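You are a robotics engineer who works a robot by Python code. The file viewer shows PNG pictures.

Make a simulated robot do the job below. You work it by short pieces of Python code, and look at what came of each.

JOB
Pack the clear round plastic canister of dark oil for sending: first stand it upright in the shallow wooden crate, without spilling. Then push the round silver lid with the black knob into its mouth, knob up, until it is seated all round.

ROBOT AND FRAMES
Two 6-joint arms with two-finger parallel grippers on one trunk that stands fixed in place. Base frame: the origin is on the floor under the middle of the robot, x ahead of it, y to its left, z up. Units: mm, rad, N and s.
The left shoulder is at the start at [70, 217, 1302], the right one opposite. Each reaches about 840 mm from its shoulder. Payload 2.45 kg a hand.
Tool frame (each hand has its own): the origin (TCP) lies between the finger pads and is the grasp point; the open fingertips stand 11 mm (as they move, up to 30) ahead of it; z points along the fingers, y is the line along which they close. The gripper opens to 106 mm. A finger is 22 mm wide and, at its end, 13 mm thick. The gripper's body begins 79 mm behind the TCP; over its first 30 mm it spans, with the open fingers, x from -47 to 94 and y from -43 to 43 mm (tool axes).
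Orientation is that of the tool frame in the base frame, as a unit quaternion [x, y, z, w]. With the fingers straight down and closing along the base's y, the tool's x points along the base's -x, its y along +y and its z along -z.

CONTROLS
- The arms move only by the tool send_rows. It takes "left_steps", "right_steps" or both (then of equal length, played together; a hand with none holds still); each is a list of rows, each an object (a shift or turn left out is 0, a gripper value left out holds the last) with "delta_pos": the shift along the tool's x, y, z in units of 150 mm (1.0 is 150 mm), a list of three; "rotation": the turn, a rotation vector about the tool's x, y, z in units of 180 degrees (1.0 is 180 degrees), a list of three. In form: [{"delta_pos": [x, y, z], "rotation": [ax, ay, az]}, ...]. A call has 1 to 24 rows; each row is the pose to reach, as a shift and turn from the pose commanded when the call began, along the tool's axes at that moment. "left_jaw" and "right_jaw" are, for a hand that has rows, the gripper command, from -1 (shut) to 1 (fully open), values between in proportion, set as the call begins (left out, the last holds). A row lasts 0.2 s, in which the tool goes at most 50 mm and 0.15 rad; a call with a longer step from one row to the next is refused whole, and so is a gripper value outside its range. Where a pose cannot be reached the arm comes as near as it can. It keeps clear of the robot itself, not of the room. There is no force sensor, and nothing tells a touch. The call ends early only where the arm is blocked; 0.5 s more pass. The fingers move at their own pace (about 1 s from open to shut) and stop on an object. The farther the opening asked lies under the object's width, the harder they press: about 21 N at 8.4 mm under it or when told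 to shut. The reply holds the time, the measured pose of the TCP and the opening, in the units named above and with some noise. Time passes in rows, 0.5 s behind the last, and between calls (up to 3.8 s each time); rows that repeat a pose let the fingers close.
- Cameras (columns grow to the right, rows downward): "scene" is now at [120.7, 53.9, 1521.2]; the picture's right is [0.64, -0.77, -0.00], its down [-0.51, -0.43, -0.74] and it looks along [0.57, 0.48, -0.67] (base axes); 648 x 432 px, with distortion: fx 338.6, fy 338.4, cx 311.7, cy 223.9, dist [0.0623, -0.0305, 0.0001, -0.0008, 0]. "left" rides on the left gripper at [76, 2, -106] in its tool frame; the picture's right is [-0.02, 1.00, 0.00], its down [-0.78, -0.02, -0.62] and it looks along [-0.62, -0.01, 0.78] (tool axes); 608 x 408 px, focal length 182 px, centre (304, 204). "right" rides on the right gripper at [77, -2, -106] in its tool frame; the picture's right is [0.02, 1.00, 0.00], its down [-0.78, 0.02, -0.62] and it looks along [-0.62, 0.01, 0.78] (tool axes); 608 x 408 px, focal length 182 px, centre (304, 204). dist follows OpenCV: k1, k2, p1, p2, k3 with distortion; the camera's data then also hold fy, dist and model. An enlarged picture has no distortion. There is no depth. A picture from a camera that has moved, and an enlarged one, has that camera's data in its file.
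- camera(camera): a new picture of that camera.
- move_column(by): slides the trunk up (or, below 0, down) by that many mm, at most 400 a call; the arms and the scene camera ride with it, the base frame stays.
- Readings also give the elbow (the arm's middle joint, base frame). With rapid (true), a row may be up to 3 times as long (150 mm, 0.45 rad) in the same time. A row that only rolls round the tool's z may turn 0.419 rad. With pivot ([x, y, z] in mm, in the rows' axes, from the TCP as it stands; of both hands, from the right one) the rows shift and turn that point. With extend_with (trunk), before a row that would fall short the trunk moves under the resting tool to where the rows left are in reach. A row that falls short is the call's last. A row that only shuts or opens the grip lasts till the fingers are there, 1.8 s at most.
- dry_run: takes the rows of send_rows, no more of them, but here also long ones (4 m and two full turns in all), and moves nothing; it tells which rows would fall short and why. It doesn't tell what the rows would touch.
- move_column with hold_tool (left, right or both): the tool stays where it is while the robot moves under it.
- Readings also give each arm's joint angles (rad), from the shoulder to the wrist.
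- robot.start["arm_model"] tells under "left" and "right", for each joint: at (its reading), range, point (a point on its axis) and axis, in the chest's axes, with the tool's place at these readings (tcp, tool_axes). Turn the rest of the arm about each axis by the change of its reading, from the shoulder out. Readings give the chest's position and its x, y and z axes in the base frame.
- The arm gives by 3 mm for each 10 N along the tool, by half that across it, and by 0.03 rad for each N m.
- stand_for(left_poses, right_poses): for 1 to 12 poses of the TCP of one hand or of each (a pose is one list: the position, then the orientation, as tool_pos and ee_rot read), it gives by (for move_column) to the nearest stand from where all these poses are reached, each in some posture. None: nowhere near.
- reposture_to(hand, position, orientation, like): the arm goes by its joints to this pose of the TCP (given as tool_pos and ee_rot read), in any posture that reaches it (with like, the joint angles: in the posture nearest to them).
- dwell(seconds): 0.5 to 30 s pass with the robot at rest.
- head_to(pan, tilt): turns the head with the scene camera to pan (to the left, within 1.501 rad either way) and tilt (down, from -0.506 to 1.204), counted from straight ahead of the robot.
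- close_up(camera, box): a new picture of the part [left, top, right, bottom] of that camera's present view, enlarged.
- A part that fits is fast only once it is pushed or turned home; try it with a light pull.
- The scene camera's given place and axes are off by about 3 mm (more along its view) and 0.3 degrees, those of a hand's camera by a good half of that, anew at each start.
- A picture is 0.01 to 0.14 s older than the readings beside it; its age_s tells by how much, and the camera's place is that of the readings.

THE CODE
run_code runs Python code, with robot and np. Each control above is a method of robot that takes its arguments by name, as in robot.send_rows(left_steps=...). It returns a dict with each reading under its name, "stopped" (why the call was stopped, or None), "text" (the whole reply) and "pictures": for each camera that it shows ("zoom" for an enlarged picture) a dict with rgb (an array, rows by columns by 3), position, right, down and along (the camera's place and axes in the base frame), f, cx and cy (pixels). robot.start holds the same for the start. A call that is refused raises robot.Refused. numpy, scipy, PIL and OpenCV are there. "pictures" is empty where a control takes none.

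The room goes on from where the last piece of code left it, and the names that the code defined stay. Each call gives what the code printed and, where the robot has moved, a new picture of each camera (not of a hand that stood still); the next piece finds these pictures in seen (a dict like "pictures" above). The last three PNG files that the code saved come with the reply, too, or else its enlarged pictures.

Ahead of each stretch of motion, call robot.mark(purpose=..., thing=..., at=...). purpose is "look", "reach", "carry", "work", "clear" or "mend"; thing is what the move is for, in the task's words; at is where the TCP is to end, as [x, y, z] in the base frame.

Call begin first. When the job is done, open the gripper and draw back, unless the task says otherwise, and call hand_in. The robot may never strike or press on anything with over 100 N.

Request:
begin()

```text
The code runs in /workdir/runs/start0.
t: 0.0
left_tool_pos: [642.3, 217.3, 1038.0]
left_ee_rot: [-0.001, 1.0, 0.0, 0.0]
left_grip_width: 105.8
left_joint angles: [0.953, 0.0, 0.0, 1.038, 0.0, -1.988, 0.002]
left_elbow: [329.8, 217.0, 1153.6]
right_tool_pos: [640.6, -216.9, 1025.9]
right_ee_rot: [0.0, 1.0, 0.0, -0.001]
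right_grip_width: 106.1
right_joint angles: [0.935, 0.0, 0.0, 1.028, 0.0, -1.96, 0.0]
right_elbow: [328.2, -217.9, 1151.8]
trunk travel left (down, up): [-775.0, 165.0]
chest position: [4.9, 1.5, 1301.1]
chest axes: [[1.0, 0.0, -0.0042], [0.0, 1.0, 0.0], [0.0042, 0.0, 1.0]]
head pan, tilt: [0.696, 0.728]
at 0 s; pictures: scene, right, left
```

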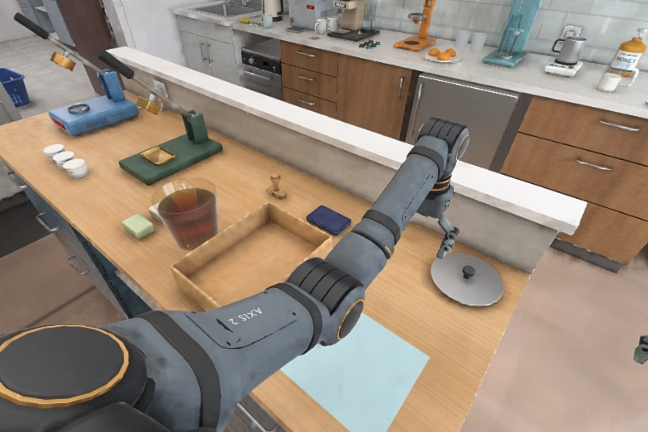

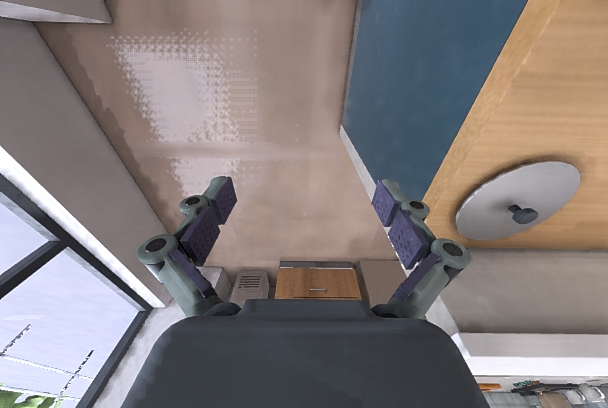

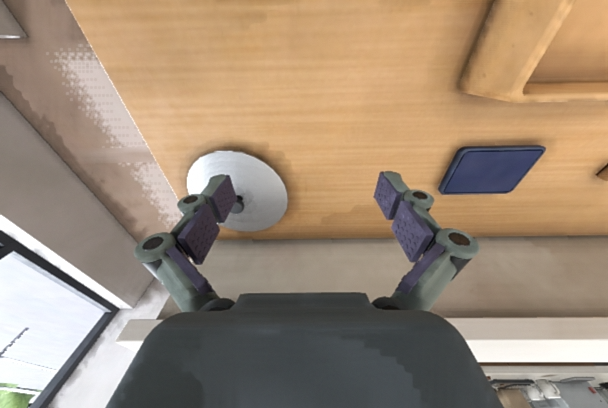

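```python
import numpy as np, json
from PIL import Image
print(robot.start.keys())
for k,v in robot.start['pictures'].items():
    print(k,{a:b for a,b in v.items() if a!='rgb'})
print(json.dumps(robot.start['arm_model'],default=lambda o:o.tolist()))
z1=robot.close_up(camera='scene',box=[130,160,274,256])
z2=robot.close_up(camera='scene',box=[410,230,530,310])
z3=robot.close_up(camera='scene',box=[150,180,366,324])
for z in (z1,z2,z3):
    print({a:(b if a!='rgb' else b.shape) for a,b in z['pictures']['zoom'].items()})
```

```text
dict_keys(['stopped', 'text', 't', 'left_tool_pos', 'left_ee_rot', 'left_grip_width', 'left_joint angles', 'left_elbow', 'right_tool_pos', 'right_ee_rot', 'right_grip_width', 'right_joint angles', 'right_elbow', 'trunk travel left (down, up)', 'chest position', 'chest axes', 'head pan, tilt', 'pictures', 'arm_model'])
scene {'position': array([ 120.7,   53.9, 1521.2]), 'right': array([ 0.6421, -0.7666, -0.0027]), 'down': array([-0.513 , -0.427 , -0.7447]), 'along': array([ 0.5698,  0.4795, -0.6674]), 'f': 338.6, 'cx': 311.7, 'cy': 223.9, 'fy': 338.4, 'dist': array([ 0.0623, -0.0305,  0.0001, -0.0008,  0.    ]), 'model': 'radial', 'age_s': 0.044}
right {'position': array([ 565.2, -217.5, 1130.5]), 'right': array([-1.930e-02,  9.998e-01, -7.000e-04]), 'down': array([0.7839, 0.0155, 0.6207]), 'along': array([ 0.6205,  0.0115, -0.7841]), 'f': 181.7, 'cx': 304.0, 'cy': 204.0, 'age_s': 0.021}
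left {'position': array([ 564.5,  219.2, 1144.3]), 'right': array([ 0.0203,  0.9998, -0.0016]), 'down': array([ 0.7837, -0.015 ,  0.621 ]), 'along': array([ 0.6207, -0.0138, -0.7839]), 'f': 181.7, 'cx': 304.0, 'cy': 204.0, 'age_s': 0.032}
{"left": {"at": [0.95243, 0.00052, 0.0, 1.03847, 0.00087, -1.98776, 0.00087], "range": [[-1.15192, 2.96706], [-0.40143, 2.56563], [0.0, 0.0], [0.03491, 2.51327], [-2.86234, 2.86234], [-2.00713, 0.95993], [-3.00197, 3.00197]], "point": [[64.5, 147.6, 0.7], [64.5, 216.6, 0.7], [137.5, 216.7, -50.7], [324.8, 216.8, -146.6], [431.0, 216.8, -131.1], [630.7, 216.9, -40.8], [631.1, 216.9, -95.8]], "axis": [[0.0, -1.0, 0.0], [0.5763, 0.0, 0.8173], [0.0, 0.0, 0.0], [0.0004, -1.0, -0.0003], [-0.9113, -0.0002, -0.4118], [0.0, -1.0, 0.0005], [-0.0074, 0.0005, 1.0]], "slides": [false, false, false, false, false, false, false], "tcp": [632.3, 216.8, -257.8], "tool_axes": [[-1.0, -0.001, -0.0074], [-0.001, 1.0, -0.0005], [0.0074, -0.0005, -1.0]]}, "right": {"at": [0.93619, 0.0, 0.0, 1.0273, 0.0, -1.96018, 0.0], "range": [[-1.15192, 2.96706], [-0.40143, 2.56563], [0.0, 0.0], [0.03491, 2.51327], [-2.86234, 2.86234], [-2.00713, 0.95993], [-3.00197, 3.00197]], "point": [[64.5, -147.7, 0.7], [64.5, -216.7, 0.7], [136.6, -216.7, -51.9], [322.3, -216.7, -150.8], [428.9, -216.7, -138.2], [631.1, -216.7, -53.5], [631.5, -216.7, -108.5]], "axis": [[0.0, -1.0, 0.0], [-0.5895, 0.0, -0.8078], [0.0, 0.0, 0.0], [0.0, -1.0, 0.0], [0.9223, 0.0, 0.3865], [0.0, -1.0, 0.0], [0.0074, 0.0, -1.0]], "slides": [false, false, false, false, false, false, false], "tcp": [632.7, -216.7, -270.5], "tool_axes": [[-1.0, 0.0, -0.0074], [0.0, 1.0, 0.0], [0.0074, 0.0, -1.0]]}}
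{'position': array([ 120.7,   53.9, 1521.2]), 'right': array([ 0.6421, -0.7666, -0.0027]), 'down': array([-0.513 , -0.427 , -0.7447]), 'along': array([ 0.5698,  0.4795, -0.6674]), 'f': 1542.1, 'cx': 816.7, 'cy': 290.2, 'age_s': 0.044, 'rgb': (436, 648, 3)}
{'position': array([ 120.7,   53.9, 1521.2]), 'right': array([ 0.6421, -0.7666, -0.0027]), 'down': array([-0.513 , -0.427 , -0.7447]), 'along': array([ 0.5698,  0.4795, -0.6674]), 'f': 1858.5, 'cx': -531.8, 'cy': -32.9, 'age_s': 0.044, 'rgb': (436, 648, 3)}
{'position': array([ 120.7,   53.9, 1521.2]), 'right': array([ 0.6421, -0.7666, -0.0027]), 'down': array([-0.513 , -0.427 , -0.7447]), 'along': array([ 0.5698,  0.4795, -0.6674]), 'f': 1026.7, 'cx': 483.4, 'cy': 133.7, 'age_s': 0.044, 'rgb': (436, 648, 3)}
at 0 s; pictures: 002_zoom.png, 003_zoom.png, 004_zoom.png
```

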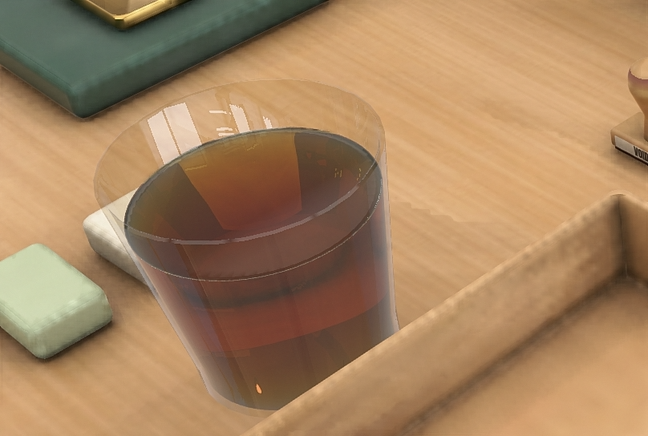

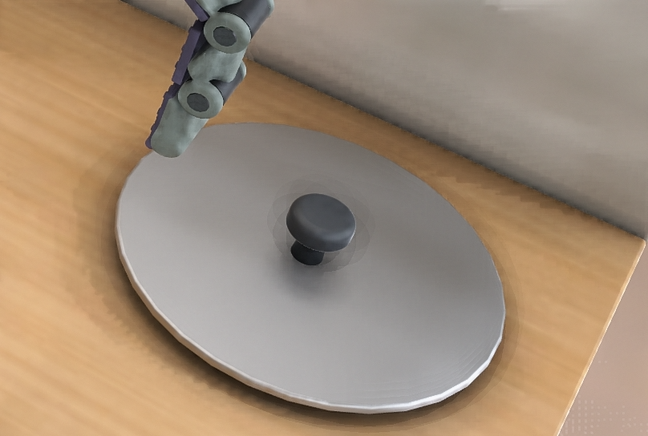

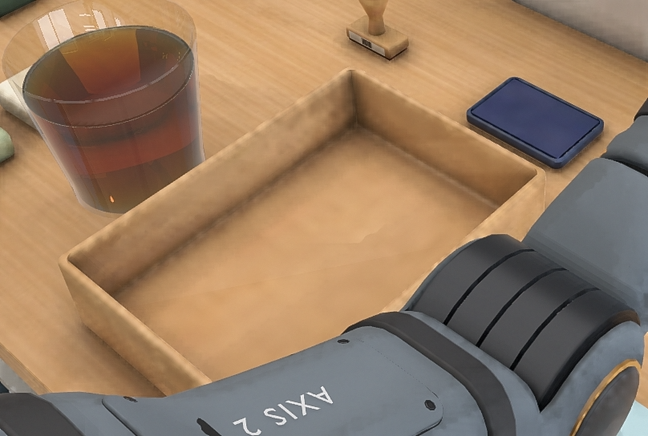

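```python
import cv2
from scipy.spatial.transform import Rotation as Rot
from scipy.optimize import least_squares
def ray(c,u,v):
    if 'dist' in c and c.get('dist') is not None:
        K=np.array([[c['f'],0,c['cx']],[0,c.get('fy',c['f']),c['cy']],[0,0,1.]])
        p=cv2.undistortPoints(np.array([[[u,v]]],float),K,np.array(c['dist'],float))[0,0]
    else:
        p=[(u-c['cx'])/c['f'],(v-c['cy'])/c['f']]
    d=np.array(c['right'])*p[0]+np.array(c['down'])*p[1]+np.array(c['along'])
    return np.array(c['position'],float),d/np.linalg.norm(d)
def proj(c,P):
    P=np.atleast_2d(P)-np.array(c['position'])
    x=P@c['right'];y=P@c['down'];z=P@c['along']
    x=x/z;y=y/z
    if 'dist' in c and c.get('dist') is not None:
        k1,k2,p1,p2,k3=c['dist'];r2=x*x+y*y
        s=1+k1*r2+k2*r2**2+k3*r2**3
        x,y=x*s+2*p1*x*y+p2*(r2+2*x*x),y*s+p1*(r2+2*y*y)+2*p2*x*y
    return np.stack([c['cx']+c['f']*x,c['cy']+c.get('fy',c['f'])*y],-1)
def onz(c,u,v,z):
    o,d=ray(c,u,v);return o+d*(z-o[2])/d[2]
def tri(obs):
    A=np.zeros((3,3));b=np.zeros(3)
    for c,u,v in obs:
        o,d=ray(c,u,v);M=np.eye(3)-np.outer(d,d);A+=M;b+=M@o
    p=np.linalg.solve(A,b)
    return p,[float(np.linalg.norm(np.cross(p-ray(c,u,v)[0],ray(c,u,v)[1]))) for c,u,v in obs]
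S0=robot.start['pictures']
Z1,Z2,Z3=[z['pictures']['zoom'] for z in (z1,z2,z3)]
Z4=robot.close_up(camera='right',box=[440,140,600,250])['pictures']['zoom']
Z5=robot.close_up(camera='left',box=[160,135,310,240])['pictures']['zoom']
Z6=robot.close_up(camera='left',box=[400,60,608,210])['pictures']['zoom']
```

```text
at 0 s; pictures: 005_zoom.png, 006_zoom.png, 007_zoom.png
```

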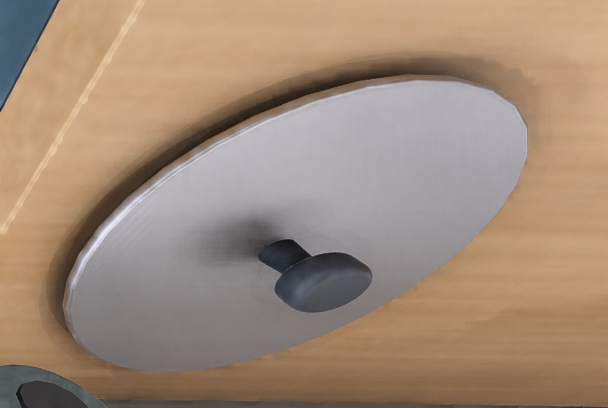

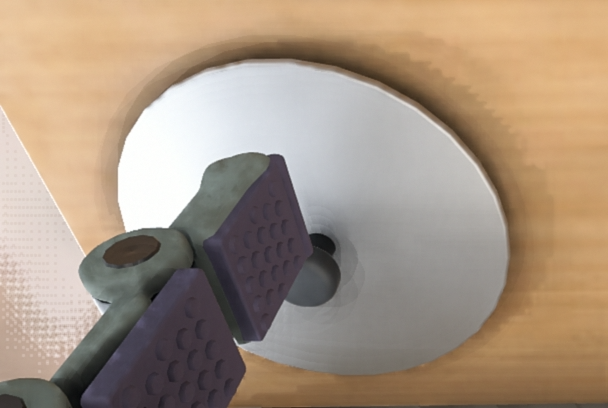

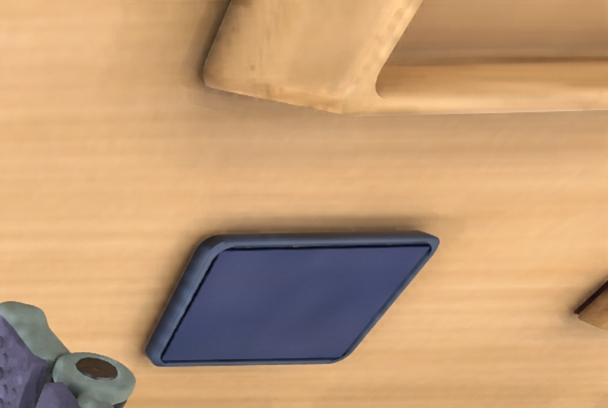

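```python
print('knob top',tri([(Z2,321,217),(Z4,329,286),(Z5,311,280)]))
print('knob base',tri([(Z2,307,256),(Z4,279,252)]))
def circ_res(c,pts,cen,r):
    # distance in plane
    out=[]
    for u,v in pts:
        p=onz(c,u,v,cen[2]);out.append(np.hypot(p[0]-cen[0],p[1]-cen[1])-r)
    return out
lid2=[(117,225),(128,178),(215,125),(260,123),(350,142),(440,192),(490,255),(505,310),(490,362),(440,398),(370,407),(290,394),(200,345),(140,287)]
lid4=[(66,315),(95,250),(160,180),(240,128),(330,93),(420,80),(490,90),(527,135),(515,185),(440,265),(350,322),(260,358),(170,372),(100,361)]
lid5=[(119,185),(135,125),(190,80),(270,62),(350,75),(440,128),(495,200),(507,255),(485,320),(420,366),(350,375),(280,363)]
r=least_squares(lambda x:np.r_[circ_res(Z2,lid2,x[:3],x[3]),circ_res(Z4,lid4,x[:3],x[3]),circ_res(Z5,lid5,x[:3],x[3])],[750,100,850,80])
print(r.x,np.round(r.fun,1))
print('crate corner top', tri([(Z3,545,170),(Z6,345,112)]))
print('ink', tri([(Z3,604,121),(Z6,147,355)]),tri([(Z3,557,160),(Z6,212,241)]),tri([(Z3,468,112),(Z6,437,241)]))
print('table corner',onz(Z2,644,241,850))
```

```text
knob top (array([737.28908983, 110.99957422, 930.49021115]), [4.679040334163904, 3.6831711370677174, 2.0231547166539605])
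knob base (array([733.52102345, 106.83251193, 911.70912532]), [4.878302554216543, 4.87830255421663])
[734.23243808 109.38445934 911.23695137  77.17118131] [ 0.5 -2.5 -7.3 -8.4 -8.2 -4.5 -2.2  0.6  3.5  5.4  5.3  5.5  2.9  2.6
  2.3 -2.6 -2.4 -2.2 -3.4 -4.9 -4.3 -2.5 -0.3  1.7  4.4  6.5  5.6  4.8
 -2.9 -2.  -1.5  0.1  1.   0.9  1.6  2.   2.1  2.3  0.9 -0.3]
crate corner top (array([593.87883984, 390.53476555, 968.49110101]), [3.22674922590184, 3.226749225901794])
ink (array([723.06319333, 419.12024492, 914.11715492]), [1.404013214422279, 1.4040132144223463]) (array([659.2285059 , 424.20054738, 909.88368245]), [2.013350844739501, 2.0133508447397004]) (array([657.20729499, 523.50919446, 914.62629769]), [4.219800980443657, 4.219800980443922])
table corner [896.66339544  -5.06909245 850.        ]
at 0 s; pictures: none, as the robot has not moved
```

```python
Z7=robot.close_up(camera='scene',box=[135,168,252,256])['pictures']['zoom']
print(Z7['rgb'].shape,{a:b for a,b in Z7.items() if a!='rgb'})
def show(c,name,scale=2,box=None,overl=(),grid=0,gamma=None):
    im=c['rgb'].copy()
    H,W=im.shape[:2]
    if box is None: box=[0,0,W,H]
    im=im[box[1]:box[3],box[0]:box[2]]
    if gamma is not None:
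        lo,hi=np.percentile(im,[1,99]);im=np.clip((im.astype(float)-lo)/(hi-lo),0,1)**gamma*255;im=im.astype(np.uint8)
    im=cv2.resize(im,None,fx=scale,fy=scale,interpolation=cv2.INTER_CUBIC)
    im=np.ascontiguousarray(im)
    for P,col in overl:
        uv=proj(c,P)
        for u,v in uv:
            if np.isfinite(u) and abs(u)<1e4 and abs(v)<1e4:
                cv2.circle(im,(int(round((u-box[0]+.5)*scale-.5)),int(round((v-box[1]+.5)*scale-.5))),1,col,-1)
    if grid:
        for u in range((box[0]//grid+1)*grid,box[2],grid):
            x=int((u-box[0]+.5)*scale);cv2.line(im,(x,0),(x,8),(255,255,0),1);cv2.putText(im,str(u),(x-12,20),0,0.35,(255,255,0))
        for v in range((box[1]//grid+1)*grid,box[3],grid):
            y=int((v-box[1]+.5)*scale);cv2.line(im,(0,y),(8,y),(255,255,0),1);cv2.putText(im,str(v),(10,y+4),0,0.35,(255,255,0))
    Image.fromarray(im).save(name)
def circle(c,r,n=72):
    a=np.linspace(0,2*np.pi,n,endpoint=False)
    return np.stack([c[0]+r*np.cos(a),c[1]+r*np.sin(a),np.full(n,c[2])],1)
show(Z7,'a.png',2,gamma=1.0)
```

```text
(436, 648, 3) {'position': array([ 120.7,   53.9, 1521.2]), 'right': array([ 0.6421, -0.7666, -0.0027]), 'down': array([-0.513 , -0.427 , -0.7447]), 'along': array([ 0.5698,  0.4795, -0.6674]), 'f': 1683.3, 'cx': 904.2, 'cy': 276.9, 'age_s': 0.044}
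at 0 s; pictures: a.png
```

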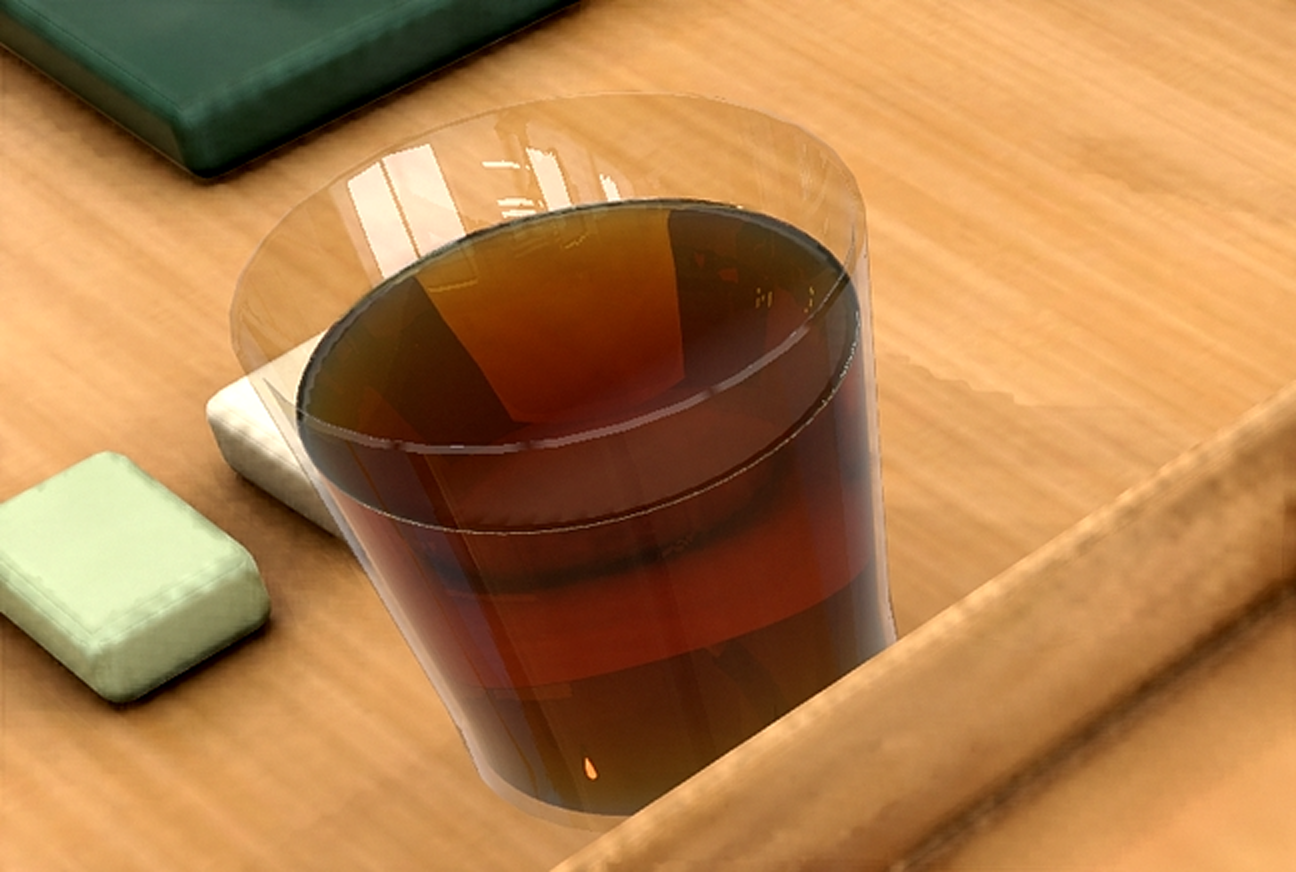

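```python
h=lambda L:[((u+.5)/2-.5,(v+.5)/2-.5) for u,v in L]
rim7=h([(231,325),(245,265),(290,212),(380,155),(490,112),(600,94),(700,97),(790,125),(850,175),(865,225),(850,275),(800,333),(720,390),(620,428),(520,450),(420,448),(330,428),(260,385)])
oil7=h([(297,410),(320,345),(400,275),(500,225),(620,200),(720,203),(810,240),(857,310),(838,390),(760,460),(660,508),(560,530),(470,530),(380,510),(320,468)])
base7=h([(482,778),(520,806),(560,820),(590,828),(897,635)])
for zr in (1020,1040,1050,1060,1070,1080):
    r=least_squares(lambda x:circ_res(Z7,rim7,[x[0],x[1],zr],x[2]),[400,700,75]);c=r.x
    o=least_squares(lambda x:circ_res(Z7,oil7,[c[0],c[1],x[0]],x[1]),[zr-30,70])
    b=least_squares(lambda x:circ_res(Z7,base7,[c[0],c[1],x[0]],x[1]),[900,60])
    print(zr,np.round(c,1),round(np.std(r.fun),2),'oil',np.round(o.x,1),round(np.std(o.fun),2),'base',np.round(b.x,1),np.round(b.fun,1))
for n,p in dict(a=(61,260),b=(350,69),c=(546,170),d=(190,392)).items(): print(n,onz(Z3,*p,965))
for n,p in dict(b=(356,124),a=(107,299)).items(): print(n,onz(Z3,*p,906))
print('outer base',onz(Z3,78,322,900), onz(Z6,205,82,900))
for n,p in dict(soapG=(138,222),soapW=(157,209),stamp=(276,192),press=(148,184),press2=(222,151),edge=(0,140),edge2=(160,308),edge3=(290,380),paper=(430,356)).items(): print(n,onz(S0['scene'],*p,900))
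```

```text
1020 [433.4 722.9  74.1] 0.92 oil [989.6  68. ] 0.6 base [877.2  58.4] [ 0.7  0.1 -0.4  0.2 -0.5]
1040 [420.9 696.2  71.2] 0.88 oil [1010.8   65.3] 0.57 base [902.9  56.1] [ 0.6  0.1 -0.4  0.2 -0.5]
1050 [414.7 682.9  69.7] 0.87 oil [1021.4   63.9] 0.56 base [915.8  54.9] [ 0.6  0.1 -0.4  0.2 -0.5]
1060 [408.5 669.5  68.2] 0.85 oil [1032.    62.5] 0.55 base [928.6  53.8] [ 0.6  0.1 -0.4  0.2 -0.5]
1070 [402.2 656.2  66.7] 0.83 oil [1042.6   61.2] 0.54 base [941.5  52.6] [ 0.6  0.1 -0.4  0.2 -0.5]
1080 [396.  642.8  65.3] 0.81 oil [1053.2   59.8] 0.52 base [954.3  51.4] [ 0.6  0.1 -0.4  0.2 -0.4]
a [298.68086409 598.6989304  965.        ]
b [585.93338871 597.44740118 965.        ]
c [594.27350824 388.68229476 965.        ]
d [288.24422332 438.91401873 965.        ]
b [582.05207736 593.25661864 906.        ]
a [317.71001743 595.15547905 906.        ]
outer base [292.59374052 598.48251594 900.        ] [595.05445823 396.69852622 900.        ]
soapG [353.60978987 869.72557887 900.        ]
soapW [417.11035714 881.12975502 900.        ]
stamp [693.50279903 678.62670085 900.        ]
press [ 467.40760435 1012.80485416  900.        ]
press2 [745.94981737 999.57050471 900.        ]
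edge [ 275.19295179 1670.79272435  900.        ]
edge2 [238.38853869 576.0350667  900.        ]
edge3 [303.00446774 259.5738949  900.        ]
paper [506.87898498  86.958558   900.        ]
at 0 s; pictures: none, as the robot has not moved
```

```python
AM=robot.start['arm_model']['left']
q0=np.array(AM['at']);PT=np.array(AM['point']);AX=np.array(AM['axis']);RG=np.array(AM['range'])
T0p=np.array(AM['tcp']);T0R=np.array(AM['tool_axes']).T
CH=np.array(robot.start['chest position']);CHR=np.array(robot.start['chest axes']).T
def fk(q,cz=None,pts=False):
    R=np.eye(3);t=np.zeros(3);J=[]
    for i in range(7):
        J.append(R@PT[i]+t)
        if i==2: continue
        Ri=Rot.from_rotvec(AX[i]/np.linalg.norm(AX[i])*(q[i]-q0[i])).as_matrix()
        t=t+R@(PT[i]-Ri@PT[i]);R=R@Ri
    c=CH.copy()
    if cz is not None:c[2]=cz
    p=CHR@(R@T0p+t)+c;Rt=CHR@R@T0R
    if pts:return p,Rt,np.array([CHR@j+c for j in J])
    return p,Rt
idx=[0,1,3,4,5,6]
def ik(p,R,cz,qi):
    def f(x):
        q=np.zeros(7);q[idx]=x;pp,RR=fk(q,cz)
        return np.r_[pp-p,200*Rot.from_matrix(RR@R.T).as_rotvec()]
    x0=np.clip(np.array(qi)[idx],RG[idx,0]+1e-3,RG[idx,1]-1e-3)
    r=least_squares(f,x0,bounds=(RG[idx,0],RG[idx,1]),max_nfev=60)
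    q=np.zeros(7);q[idx]=r.x
    return q,np.linalg.norm(r.fun)
print(fk(np.array(robot.start['left_joint angles'])))
Z8=robot.close_up(camera='left',box=[340,155,500,320])['pictures']['zoom']
show(Z8,'a.png',2,gamma=0.8)
Z9=robot.close_up(camera='scene',box=[405,160,485,270])['pictures']['zoom']
show(Z9,'b.png',2,gamma=0.8)
print(Z8['rgb'].shape,Z9['rgb'].shape)
```

```text
(array([ 636.16100696,  218.15380988, 1040.82289154]), array([[-1.00002990e+00, -2.06331467e-03,  3.05991894e-03],
       [-2.05966211e-03,  9.99998496e-01, -7.31439004e-06],
       [-3.06039852e-03, -6.22775609e-06, -1.00003164e+00]]))
(408, 608, 3) (436, 648, 3)
at 0 s; pictures: a.png, b.png
```

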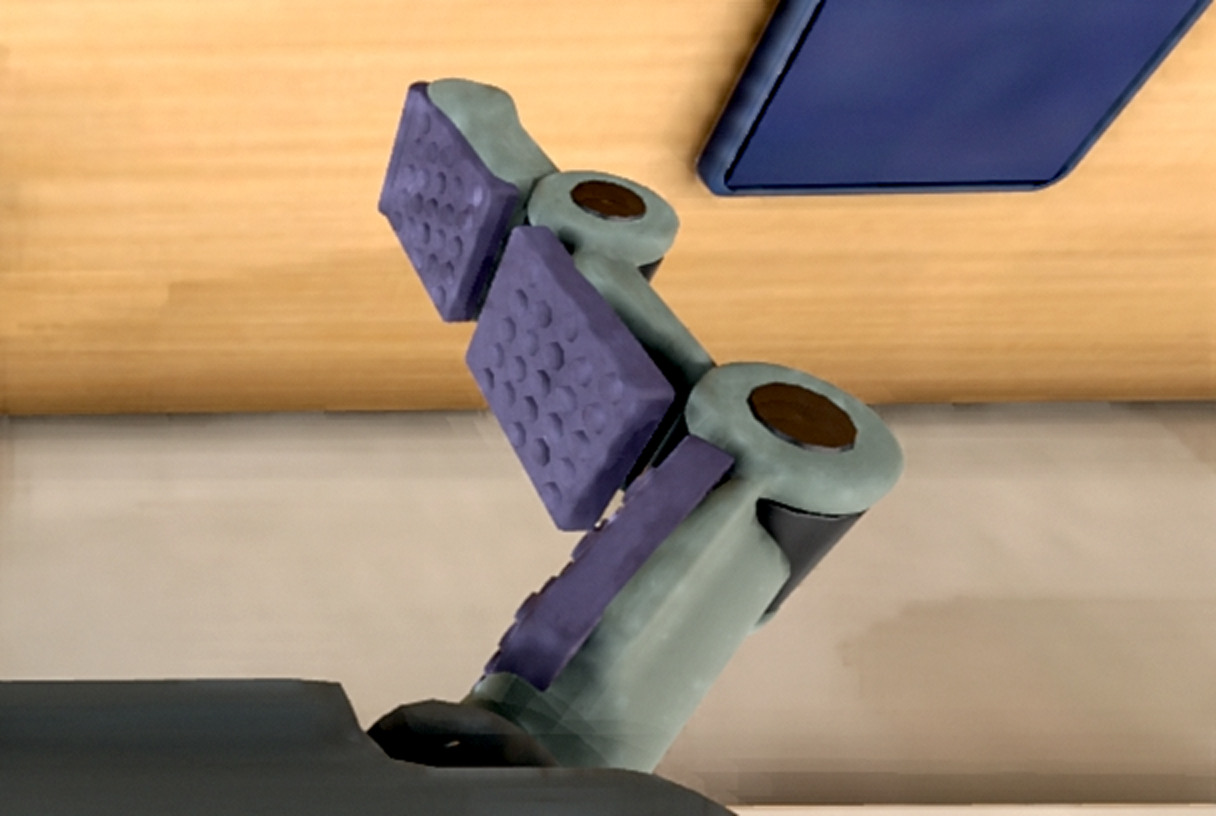

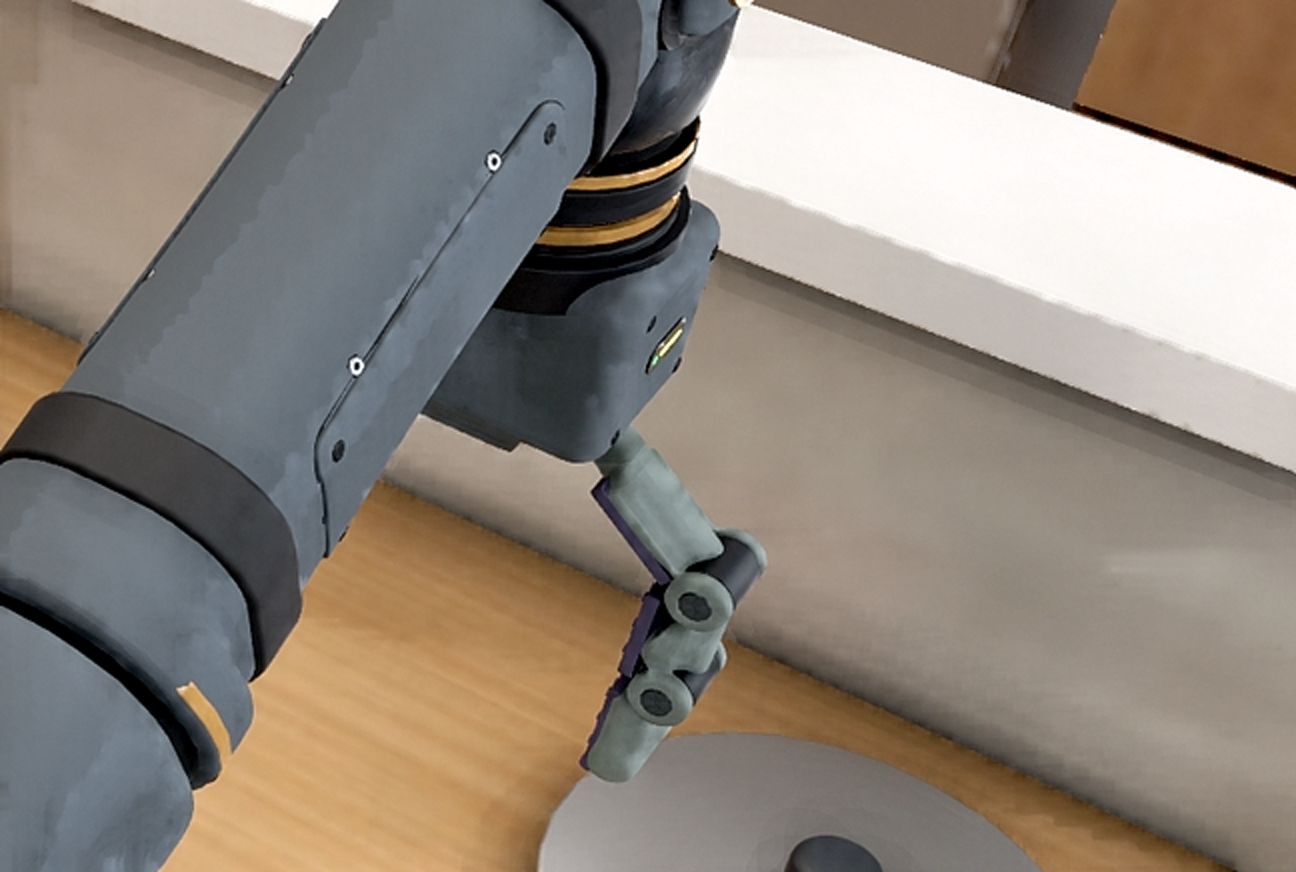

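```python
Lp=np.array(robot.start['left_tool_pos']);LR=Rot.from_quat(robot.start['left_ee_rot']).as_matrix()
def intool(c,u,v,ax,val,Lp=Lp,LR=LR):
    o,d=ray(c,u,v);o=LR.T@(o-Lp);d=LR.T@d
    return o+d*(val-o[ax])/d[ax]
for n,p in dict(tipA=(412,86),tipB=(379,208),dA=(497,190),dB=(445,320),mA=(514,230),mB=(466,362),m2A=(640,400),m2B=(560,527),j2=(608,200),j1=(802,416),pA=(688,436),pB=(490,670)).items():
    p=h([p])[0];print(n,np.round(intool(Z8,*p,1,53),1),np.round(intool(Z8,*p,0,11),1),np.round(intool(Z8,*p,0,-11),1))
def Rdown(yaw,ty=0,tx=0):
    # fingers down; yaw about base z; then tilt about tool x (tx) and tool y (ty)
    return Rot.from_euler('z',yaw).as_matrix()@np.diag([-1.,1,-1])@Rot.from_euler('x',tx).as_matrix()@Rot.from_euler('y',ty).as_matrix()
for cz in (1301,1380,1460):
  for yaw in (0,45,90,-45):
    out=[]
    R=Rdown(np.radians(yaw))
    for c in ([421,697,1045],[421,697,1125],[440,495,1125],[440,495,1050]):
        p=np.array(c)-70*R[:,1]
        q,e=ik(p,R,cz,q0);out.append((np.round(q[idx],2).tolist(),round(e,1)))
    print(cz,yaw);[print('   ',o) for o in out]
```

```text
tipA [16.1 53.   5.3] [11.  57.2 14.7] [-11.   75.4  54.5]
tipB [-5.  53.   5.5] [ 11.   43.2 -16.1] [-11.   56.7  13.6]
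dA [ 18.1  53.  -22.6] [ 11.   59.1 -12.7] [-11.   77.8  18.1]
dB [ -3.   53.  -21.6] [ 11.   44.1 -36.3] [-11.   58.  -13.3]
mA [ 16.7  53.  -28.3] [ 11.   57.8 -21. ] [-11.   76.1   7.1]
mB [ -3.2  53.  -28.9] [ 11.   44.1 -42.5] [-11.   57.9 -21.5]
m2A [ 17.7  53.  -53.7] [ 11.   58.7 -47.8] [-11.   77.4 -28.6]
m2B [ -1.8  53.  -53.2] [ 11.   44.8 -61.7] [-11.   58.9 -47. ]
j2 [ 29.   53.  -39.7] [ 11.   71.8 -15.2] [-11.   94.7  14.8]
j1 [ 29.6  53.  -65.7] [ 11.   72.6 -50.1] [-11.   95.9 -31.6]
pA [ 19.9  53.  -59.4] [ 11.   60.8 -52.3] [-11.   80.1 -34.5]
pB [-28.   53.  -54.7] [ 11.   34.2 -73.8] [-11.   44.8 -63. ]
1301 0
    ([0.31, 1.23, 1.23, 1.15, -1.75, -0.33], np.float64(0.0))
    ([0.53, 1.23, 1.23, 1.08, -1.96, -0.35], np.float64(0.0))
    ([0.37, 1.15, 1.87, 1.28, -2.01, 0.31], np.float64(10.0))
    ([0.26, 1.01, 1.83, 1.09, -1.96, 0.24], np.float64(0.0))
1301 45
    ([0.79, 0.94, 0.85, 0.63, -1.84, 0.2], np.float64(0.0))
    ([0.99, 0.94, 0.85, 0.51, -2.0, 0.16], np.float64(0.0))
    ([0.49, 1.0, 1.71, 1.09, -2.01, 0.93], np.float64(28.4))
    ([0.45, 0.83, 1.62, 0.86, -2.01, 0.83], np.float64(9.1))
1301 90
    ([1.33, 0.85, 0.19, 0.18, -1.56, 0.74], np.float64(11.2))
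    ([1.52, 0.85, 0.19, 0.04, -1.68, 0.73], np.float64(11.2))
    ([0.61, 0.94, 1.49, 0.92, -2.01, 1.51], np.float64(28.8))
    ([0.61, 0.78, 1.36, 0.71, -2.01, 1.41], np.float64(3.6))
1301 -45
    ([-0.13, 1.57, 1.22, 1.62, -1.5, -1.14], np.float64(12.7))
    ([0.13, 1.57, 1.22, 1.53, -1.74, -1.14], np.float64(12.6))
    ([0.12, 1.57, 1.9, 1.61, -1.74, -0.46], np.float64(14.6))
    ([-0.1, 1.57, 1.9, 1.54, -1.53, -0.46], np.float64(15.0))
1380 0
    ([0.25, 1.12, 1.15, 1.06, -1.62, -0.37], np.float64(0.0))
    ([0.31, 1.23, 1.23, 1.16, -1.75, -0.33], np.float64(0.0))
    ([0.25, 1.01, 1.83, 1.08, -1.95, 0.23], np.float64(0.0))
    ([0.14, 0.9, 1.77, 0.93, -1.83, 0.16], np.float64(0.0))
1380 45
    ([0.71, 0.88, 0.74, 0.63, -1.66, 0.18], np.float64(0.0))
    ([0.8, 0.94, 0.85, 0.63, -1.84, 0.2], np.float64(0.0))
    ([0.45, 0.82, 1.61, 0.85, -2.01, 0.82], np.float64(8.0))
    ([0.37, 0.72, 1.52, 0.71, -1.9, 0.75], np.float64(0.0))
1380 90
    ([1.14, 0.83, 0.19, 0.31, -1.4, 0.75], np.float64(18.0))
    ([1.33, 0.85, 0.19, 0.18, -1.56, 0.74], np.float64(11.1))
    ([0.61, 0.78, 1.35, 0.7, -2.01, 1.4], np.float64(2.0))
    ([0.51, 0.72, 1.28, 0.65, -1.85, 1.37], np.float64(0.0))
1380 -45
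    ([-0.37, 1.57, 1.24, 1.7, -1.22, -1.14], np.float64(0.5))
    ([-0.12, 1.57, 1.22, 1.62, -1.5, -1.14], np.float64(12.8))
    ([-0.12, 1.57, 1.9, 1.54, -1.51, -0.46], np.float64(14.7))
    ([-0.34, 1.57, 1.88, 1.46, -1.26, -0.45], np.float64(3.4))
1460 0
    ([0.29, 0.95, 0.98, 0.9, -1.5, -0.47], np.float64(0.0))
    ([0.25, 1.12, 1.15, 1.06, -1.62, -0.37], np.float64(0.0))
    ([0.13, 0.89, 1.76, 0.92, -1.82, 0.15], np.float64(0.0))
    ([0.08, 0.75, 1.64, 0.75, -1.71, 0.05], np.float64(0.0))
1460 45
    ([0.84, 0.78, 0.37, 0.5, -1.4, 0.06], np.float64(0.0))
    ([0.71, 0.88, 0.74, 0.63, -1.66, 0.18], np.float64(0.0))
    ([0.37, 0.72, 1.51, 0.7, -1.89, 0.74], np.float64(0.0))
    ([0.31, 0.63, 1.38, 0.6, -1.73, 0.67], np.float64(0.0))
1460 90
    ([0.97, 0.8, 0.19, 0.42, -1.23, 0.76], np.float64(31.9))
    ([1.14, 0.83, 0.19, 0.31, -1.4, 0.75], np.float64(18.0))
    ([0.5, 0.72, 1.27, 0.64, -1.84, 1.37], np.float64(0.0))
    ([0.46, 0.64, 1.13, 0.57, -1.67, 1.31], np.float64(0.0))
1460 -45
    ([0.0, 1.14, 1.09, 1.18, -1.38, -1.23], np.float64(0.0))
    ([-0.37, 1.57, 1.24, 1.7, -1.22, -1.14], np.float64(0.5))
    ([-0.35, 1.57, 1.88, 1.46, -1.25, -0.45], np.float64(2.3))
    ([-0.19, 1.05, 1.77, 1.03, -1.49, -0.61], np.float64(0.0))
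at 0 s; pictures: none, as the robot has not moved
```

```python
def Rpinch(az,g):
    az=np.radians(az);g=np.radians(g)
    u=np.array([np.cos(az),np.sin(az),0]);Z=np.array([0,0,1.])
    z=u*np.sin(g)-Z*np.cos(g);y=u*np.cos(g)+Z*np.sin(g)
    return np.stack([np.cross(y,z),y,z],1),u
for cz in (1301,1380):
  for az in (90,70,50,30):
    R,u=Rpinch(az,41);print(cz,az)
    for c in ([421,697,1032],[421,697,1120],[440,495,1120],[440,495,1038]):
        p=np.array(c)-78*u
        q,e=ik(p,R,cz,q0);J=fk(q,cz,True)[2]
        print('    ',np.round(q[idx],2),round(e,1),'elbow',np.round(J[3]),'wrist',np.round(J[5]))
def Rlid(az,g):
    az=np.radians(az);g=np.radians(g)
    u=np.array([np.cos(az),np.sin(az),0]);Z=np.array([0,0,1.])
    z=u*np.sin(g)-Z*np.cos(g);y=np.cross(Z,u)
    return np.stack([np.cross(y,z),y,z],1),u
print('lid')
for cz in (1220,1301,1380):
  for g in (20,25,30,35):
    R,u=Rlid(-9,g);q,e=ik(np.array([734,109,922])-18*R[:,2],R,cz,q0);s=f'{cz} {g} {np.round(q[idx],2)} {e:.1f}'
    for az in (20,40):
      R,u=Rlid(az,g);q,e=ik(np.array([440,495,1085])-18*R[:,2],R,cz,q0);s+=f' | {np.round(q[idx],2)} {e:.1f}'
    print(s)
for n,p in dict(a=(526,268),b=(400,205),c=(300,160)).items(): print(n,onz(S0['scene'],*p,900))
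print(onz(S0['left'],300,239,900))
```

```text
1301 90
     [-0.01  1.2   1.72  0.48 -1.7   0.08] 0.0 elbow [  98.  495. 1192.] wrist [ 421.  477. 1196.]
     [ 0.02  1.47  1.78  0.77 -1.74  0.13] 0.0 elbow [ 100.  514. 1272.] wrist [ 421.  477. 1284.]
     [ 0.31  0.09  2.08 -0.93 -2.01 -0.64] 46.1 elbow [ 187.  244. 1028.] wrist [ 429.  233. 1243.]
     [ 0.19  0.23  2.   -0.63 -2.01 -0.38] 20.8 elbow [ 153.  285. 1022.] wrist [ 433.  261. 1183.]
1301 70
     [-0.34  1.57  1.79  0.75 -1.38  0.13] 39.4 elbow [  97.  516. 1291.] wrist [ 400.  476. 1184.]
     [-0.05  1.57  1.78  0.86 -1.63 -0.07] 51.1 elbow [  99.  516. 1300.] wrist [ 420.  479. 1283.]
     [ 0.12  0.29  2.32 -0.6  -2.01 -0.72] 43.8 elbow [ 132.  304. 1022.] wrist [ 363.  247. 1241.]
     [-0.03  0.65  2.26 -0.04 -2.01 -0.28] 0.9 elbow [  92.  399. 1064.] wrist [ 364.  288. 1201.]
1301 50
     [-0.36  1.57  1.72  0.78 -1.26 -0.18] 88.2 elbow [  97.  516. 1291.] wrist [ 399.  498. 1177.]
     [-0.    1.57  1.66  0.98 -1.54 -0.49] 99.1 elbow [  99.  516. 1301.] wrist [ 423.  518. 1300.]
     [-0.08  1.57  2.42  0.81 -1.75  0.15] 32.7 elbow [  99.  516. 1299.] wrist [ 334.  294. 1280.]
     [-0.4   1.57  2.38  0.56 -1.55  0.29] 22.7 elbow [  97.  516. 1289.] wrist [ 321.  303. 1194.]
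1301 30
     [-0.26  1.57  1.21  1.57 -1.03 -1.37] 121.7 elbow [  98.  516. 1294.] wrist [ 379.  657. 1218.]
     [ 0.12  1.57  1.18  1.47 -1.43 -1.44] 125.6 elbow [  99.  516. 1305.] wrist [ 383.  667. 1339.]
     [-0.07  1.57  2.4   0.83 -1.7  -0.14] 84.3 elbow [  99.  516. 1299.] wrist [ 338.  299. 1282.]
     [-0.47  1.57  2.37  0.47 -1.48  0.07] 73.2 elbow [  96.  516. 1288.] wrist [ 315.  304. 1178.]
1380 90
     [-0.01  0.96  1.6   0.24 -1.6   0.01] 0.0 elbow [  98.  461. 1209.] wrist [ 421.  477. 1196.]
     [-0.01  1.22  1.73  0.51 -1.7   0.09] 0.0 elbow [  98.  498. 1279.] wrist [ 421.  477. 1284.]
     [ 0.19  0.22  2.01 -0.64 -2.01 -0.39] 22.0 elbow [ 154.  284. 1101.] wrist [ 433.  260. 1264.]
     [ 0.12  0.25  1.87 -0.5  -1.93 -0.23] 0.0 elbow [ 134.  291. 1098.] wrist [ 440.  275. 1202.]
1380 70
     [-0.58  1.57  1.76  0.62 -1.13  0.32] 14.6 elbow [  94.  516. 1364.] wrist [ 364.  483. 1188.]
     [-0.31  1.57  1.79  0.76 -1.41  0.11] 41.4 elbow [  98.  516. 1371.] wrist [ 403.  476. 1272.]
     [-0.03  0.67  2.27 -0.02 -2.01 -0.26] 2.2 elbow [  92.  403. 1146.] wrist [ 363.  289. 1282.]
     [-0.15  0.48  2.13 -0.22 -1.78 -0.3 ] 0.0 elbow [  60.  356. 1115.] wrist [ 365.  288. 1202.]
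1380 50
     [-0.67  1.57  1.71  0.51 -0.96  0.14] 59.7 elbow [  93.  516. 1362.] wrist [ 347.  499. 1162.]
     [-0.32  1.57  1.71  0.81 -1.3  -0.21] 90.3 elbow [  97.  516. 1371.] wrist [ 404.  499. 1268.]
     [-0.39  1.57  2.38  0.57 -1.55  0.29] 23.3 elbow [  97.  516. 1369.] wrist [ 321.  302. 1276.]
     [-0.66  1.57  2.29  0.36 -1.3   0.42] 0.9 elbow [  93.  516. 1362.] wrist [ 299.  325. 1201.]
1380 30
     [-0.71  1.57  1.41  1.01 -0.46 -0.64] 95.1 elbow [  92.  516. 1361.] wrist [ 330.  598. 1158.]
     [-0.22  1.57  1.2   1.57 -1.08 -1.38] 123.1 elbow [  98.  516. 1374.] wrist [ 381.  660. 1310.]
     [-0.45  1.57  2.38  0.49 -1.49  0.06] 73.9 elbow [  96.  516. 1367.] wrist [ 316.  304. 1260.]
     [-0.77  1.57  2.26  0.17 -1.2   0.27] 47.7 elbow [  91.  516. 1360.] wrist [ 283.  333. 1174.]
lid
1220 20 [ 1.04 -0.18  0.75 -0.08 -1.45 -0.03] 0.0 | [ 0.28  1.57  1.83  1.45 -1.66  0.6 ] 28.5 | [ 0.27  1.57  1.91  1.36 -1.7   1.  ] 16.2
1220 25 [ 0.93 -0.18  0.93 -0.1  -1.43 -0.04] 0.0 | [ 0.28  1.57  1.87  1.4  -1.63  0.64] 40.5 | [ 0.25  1.57  1.96  1.29 -1.68  1.05] 24.5
1220 30 [ 0.84 -0.19  1.07 -0.1  -1.39 -0.06] 0.0 | [ 0.27  1.57  1.91  1.35 -1.61  0.69] 52.2 | [ 0.24  1.57  2.02  1.21 -1.67  1.11] 32.1
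1220 35 [ 0.75 -0.2   1.17 -0.11 -1.32 -0.07] 0.0 | [ 0.25  1.57  1.96  1.28 -1.59  0.75] 63.4 | [ 0.21  1.57  2.08  1.12 -1.67  1.17] 38.9
1301 20 [ 1.03 -0.16  0.53 -0.08 -1.21 -0.02] 0.0 | [ 0.03  1.57  1.85  1.38 -1.46  0.64] 37.0 | [ 0.02  1.57  1.92  1.28 -1.51  1.07] 23.9
1301 25 [ 0.88 -0.17  0.76 -0.09 -1.21 -0.04] 0.0 | [ 0.02  1.57  1.89  1.31 -1.43  0.71] 48.5 | [ 0.    1.57  1.98  1.19 -1.49  1.14] 31.2
1301 30 [ 0.78 -0.18  0.91 -0.1  -1.17 -0.05] 0.0 | [ 0.    1.57  1.94  1.23 -1.4   0.78] 59.4 | [-0.03  1.57  2.04  1.08 -1.49  1.23] 37.5
1301 35 [ 0.69 -0.18  1.02 -0.1  -1.11 -0.07] 0.0 | [-0.03  1.57  2.    1.12 -1.38  0.88] 69.4 | [-0.07  1.57  2.1   0.96 -1.48  1.32] 42.6
1380 20 [ 1.08 -0.15  0.19 -0.07 -0.88 -0.  ] 12.7 | [-0.21  1.57  1.85  1.29 -1.2   0.7 ] 32.2 | [-0.22  1.57  1.91  1.18 -1.27  1.14] 18.6
1380 25 [ 1.06 -0.15  0.19 -0.08 -0.82 -0.  ] 1.4 | [-0.24  1.57  1.89  1.2  -1.17  0.79] 42.7 | [-0.25  1.57  1.97  1.05 -1.26  1.24] 24.7
1380 30 [ 0.84 -0.16  0.57 -0.09 -0.89 -0.03] 0.0 | [-0.27  1.57  1.94  1.07 -1.14  0.91] 52.2 | [-0.29  1.57  2.03  0.92 -1.25  1.35] 29.4
1380 35 [ 0.73 -0.16  0.72 -0.09 -0.85 -0.05] 0.0 | [-0.32  1.57  2.    0.9  -1.11  1.05] 60.4 | [-0.34  1.57  2.09  0.77 -1.26  1.47] 32.5
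a [854.79685071  12.13454719 900.        ]
b [879.22181629 355.31423447 900.        ]
c [880.2078719  745.06663905 900.        ]
[848.14171219 204.96693541 900.        ]
at 0 s; pictures: none, as the robot has not moved
```

```python
def ikb(p,R,cz):
    best=None
    for qi in ([0.2,0.8,0,1.6,0.4,-1.6,0],[0.3,0.4,0,1.6,-0.4,-1.6,0],[0.6,0.8,0,1.2,0.6,-1.6,1.2]):
        q,e=ik(p,R,cz,np.array(qi))
        if best is None or e<best[1]-0.01:best=(q,e)
        if e<0.05:break
    return best
def marg(q):
    m=np.minimum(q-RG[:,0],RG[:,1]-q)[idx]
    return min(m.min(),1.57-q[1])
for cz in (1380,1455):
  for az in (120,105,90,80,70,60):
    R,u=Rpinch(az,41);s=f'{cz} {az} '
    for c in ([421,697,1032],[421,697,1115],[440,495,1115],[440,495,1038],[480,495,1115]):
        q,e=ikb(np.array(c)-78*u,R,cz);s+=f'| m {marg(q):.2f} e {e:.0f} '
    print(s)
print('lid')
for cz in (1301,1380,1455):
  for g in (20,28):
    s=f'{cz} {g} '
    for az in (30,45,60,75,90):
      R,u=Rlid(az,g);q,e=ikb(np.array([440,495,1085])-18*R[:,2],R,cz);s+=f' | {az}: m {marg(q):.2f} e {e:.0f}'
    print(s)
```

```text
1380 120 | m 0.24 e 0 | m 0.06 e 0 | m 0.00 e 56 | m 0.00 e 21 | m 0.00 e 39 
1380 105 | m 0.27 e 0 | m 0.09 e 0 | m 0.00 e 36 | m 0.00 e 4 | m 0.00 e 24 
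1380 90 | m 0.41 e 0 | m 0.31 e 0 | m 0.00 e 20 | m 0.08 e 0 | m 0.00 e 9 
1380 80 | m 0.33 e 0 | m -0.00 e 15 | m 0.00 e 12 | m 0.15 e 0 | m 0.00 e 1 
1380 70 | m -0.00 e 15 | m -0.00 e 40 | m 0.00 e 0 | m 0.23 e 0 | m 0.04 e 0 
1380 60 | m -0.00 e 38 | m -0.00 e 65 | m 0.16 e 0 | m 0.29 e 0 | m 0.15 e 0 
1455 120 | m 0.47 e 0 | m 0.22 e 0 | m 0.00 e 22 | m 0.09 e 0 | m 0.00 e 2 
1455 105 | m 0.45 e 0 | m 0.25 e 0 | m 0.00 e 5 | m 0.16 e 0 | m 0.04 e 0 
1455 90 | m 0.56 e 0 | m 0.40 e 0 | m 0.07 e 0 | m 0.27 e 0 | m 0.12 e 0 
1455 80 | m 0.66 e 0 | m 0.27 e 0 | m 0.14 e 0 | m 0.35 e 0 | m 0.18 e 0 
1455 70 | m 0.47 e 0 | m -0.00 e 18 | m 0.22 e 0 | m 0.45 e 0 | m 0.25 e 0 
1455 60 | m 0.11 e 0 | m -0.00 e 41 | m 0.28 e 0 | m 0.47 e 0 | m 0.35 e 0 
lid
1301 20  | 30: m -0.00 e 31 | 45: m -0.00 e 20 | 60: m -0.00 e 7 | 75: m 0.09 e 0 | 90: m 0.00 e 10
1301 28  | 30: m -0.00 e 46 | 45: m -0.00 e 29 | 60: m -0.00 e 10 | 75: m 0.05 e 0 | 90: m 0.00 e 18
1380 20  | 30: m -0.00 e 26 | 45: m -0.00 e 15 | 60: m -0.00 e 1 | 75: m 0.23 e 0 | 90: m 0.04 e 0
1380 28  | 30: m -0.00 e 39 | 45: m -0.00 e 22 | 60: m -0.00 e 3 | 75: m 0.18 e 0 | 90: m 0.00 e 3
1455 20  | 30: m -0.00 e 9 | 45: m 0.19 e 0 | 60: m 0.47 e 0 | 75: m 0.32 e 0 | 90: m 0.18 e 0
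1455 28  | 30: m -0.00 e 19 | 45: m -0.00 e 2 | 60: m 0.51 e 0 | 75: m 0.30 e 0 | 90: m 0.14 e 0
at 0 s; pictures: none, as the robot has not moved
```

```python
from scipy.spatial.transform import Slerp
LOG=[]
def pose(r): return np.array(r['left_tool_pos']),Rot.from_quat(r['left_ee_rot']).as_matrix()
def rows_for(poses,base=None):
    p0,R0=CMD if base is None else base
    return [dict(delta_pos=(R0.T@(p-p0)/150).tolist(),rotation=(Rot.from_matrix(R0.T@R).as_rotvec()/np.pi).tolist()) for p,R in poses]
def mj(s): return 10*s**3-15*s**4+6*s**5
def sm(s): return 0.5-0.5*np.cos(np.pi*s)
def line(A,B,n,prof=sm):
    sl=Slerp([0,1],Rot.from_matrix([A[1],B[1]]))
    return [(A[0]+(B[0]-A[0])*s,sl(min(1,max(0,s))).as_matrix()) for s in prof(np.arange(1,n+1)/n)]
def jaw(w): return float(np.clip(w/53-1,-1,1))
def rep(r):
    p,R=pose(r)
    print('t',r.get('t'),'stopped',r['stopped'],'pos',p,'w',r['left_grip_width'],'dp',np.round(p-CMD[0],1),'drot(base,deg)',np.round(np.degrees(Rot.from_matrix(R@CMD[1].T).as_rotvec()),2),'q',r['left_joint angles'],'chest',r['chest position'])
def go(poses,w=None,**kw):
    global CMD,LAST
    a=dict(left_steps=rows_for(poses),**kw)
    if w is not None:a['left_jaw']=jaw(w)
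    r=robot.send_rows(**a);CMD=poses[-1];LAST=r;LOG.append(r);rep(r)
    if r['stopped']:print(r['text'])
    return r
CMD=pose(robot.start)
robot.mark(purpose='reach',thing='clear round plastic canister of dark oil',at=[421,600,1110])
r=robot.move_column(by=150)
print(r['text'])
CMD=pose(r);LAST=r
Rg,ug=Rpinch(90,41)
path=line(CMD,(np.array([421,600,1110.]),Rg),18)
print(robot.dry_run(left_steps=rows_for(path))['text'])
```

```text
t: 2.6
left_tool_pos: [642.2, 216.6, 1187.9]
left_ee_rot: [-0.001, 1.0, 0.0, -0.001]
left_grip_width: 105.8
left_joint angles: [0.953, 0.0, 0.0, 1.037, 0.0, -1.988, 0.002]
left_elbow: [328.5, 216.6, 1304.0]
right_tool_pos: [641.6, -217.3, 1174.4]
right_ee_rot: [0.0, 1.0, 0.0, -0.002]
right_grip_width: 106.1
right_joint angles: [0.935, 0.0, 0.0, 1.028, 0.0, -1.962, 0.0]
right_elbow: [327.8, -218.5, 1297.5]
trunk travel left (down, up): [-925.0, 15.0]
chest position: [7.2, -0.5, 1452.1]
chest axes: [[1.0, 0.0, -0.0045], [0.0, 1.0, 0.0], [0.0045, 0.0, 1.0]]
head pan, tilt: [0.696, 0.728]
left hand would fall short: row 4, 5, 6, 7, 8, 9, 10, 11, 12, 13, 14 (row 4: joint 5 at its end (1 is at the shoulder); short by 20.0 mm and 0.035 rad; another posture of the arm reaches the last pose; with extend_with the robot looks for a place from which the rows are in reach)
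at 3 s; pictures: scene, right, left
```

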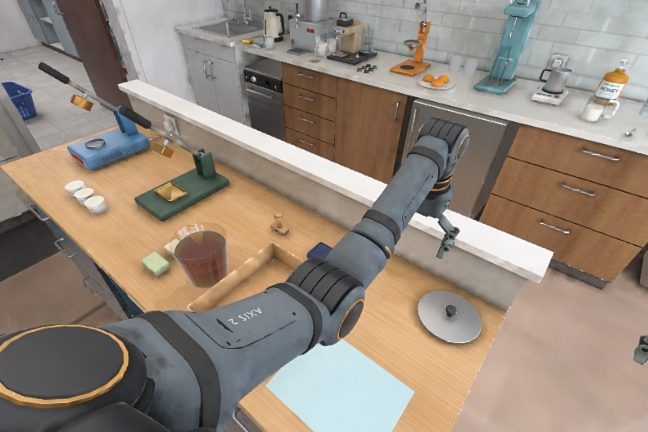

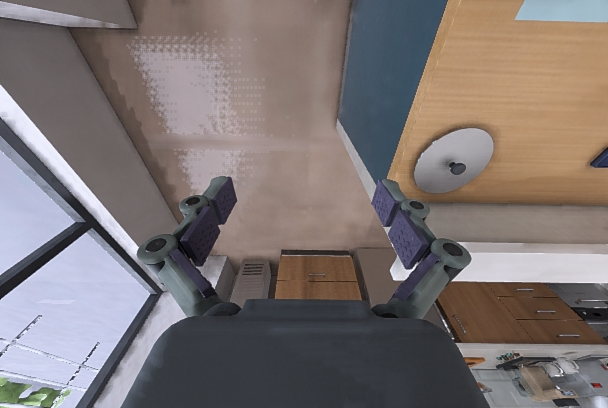

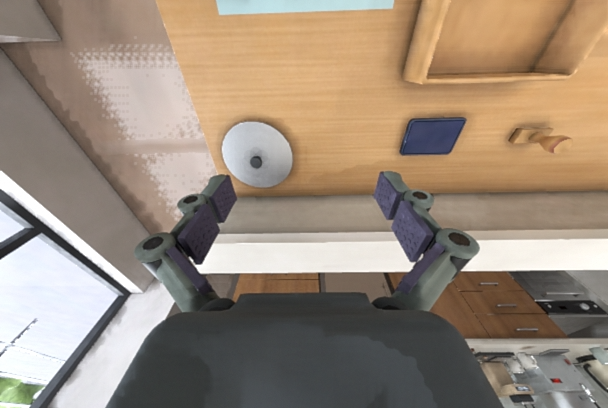

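```python
S1=dict(seen)
def zoom(cam,box): return robot.close_up(camera=cam,box=box)['pictures']['zoom']
A1=zoom('scene',[150,215,258,297]);A2=zoom('scene',[400,280,508,352]);A3=zoom('left',[205,115,313,195]);A4=zoom('right',[400,120,520,200]);A5=zoom('left',[390,0,608,170])
show(A1,'a.png',2,gamma=1.0)
im=np.vstack([np.hstack([A2['rgb'][:408,:608],A3['rgb']]),np.hstack([A4['rgb'],A5['rgb']])]);Image.fromarray(im).save('b.png')
qs=np.array(LAST['left_joint angles']);cz=1451
qe,e=ikb(np.array([421,600,1110.]),Rg,cz);print(qe,e)
for s in np.linspace(0,1,7):
    p,R=fk(qs+(qe-qs)*s,cz);print(np.round(p),np.round(R[:,2],2))
```

```text
[-0.00966839  0.94165987  0.          1.66653812  0.22686354 -1.65684329
  0.02778777] 1.1812158599378596e-13
[ 636.  218. 1190.] [ 0. -0. -1.]
[ 610.  306. 1138.] [-0.    0.07 -1.  ]
[ 571.  389. 1102.] [-0.01  0.18 -0.98]
[ 526.  464. 1084.] [-0.02  0.3  -0.95]
[ 483.  526. 1082.] [-0.03  0.43 -0.9 ]
[ 447.  572. 1093.] [-0.02  0.55 -0.83]
[ 421.  600. 1110.] [-0.    0.66 -0.75]
at 3 s; pictures: a.png, b.png
```

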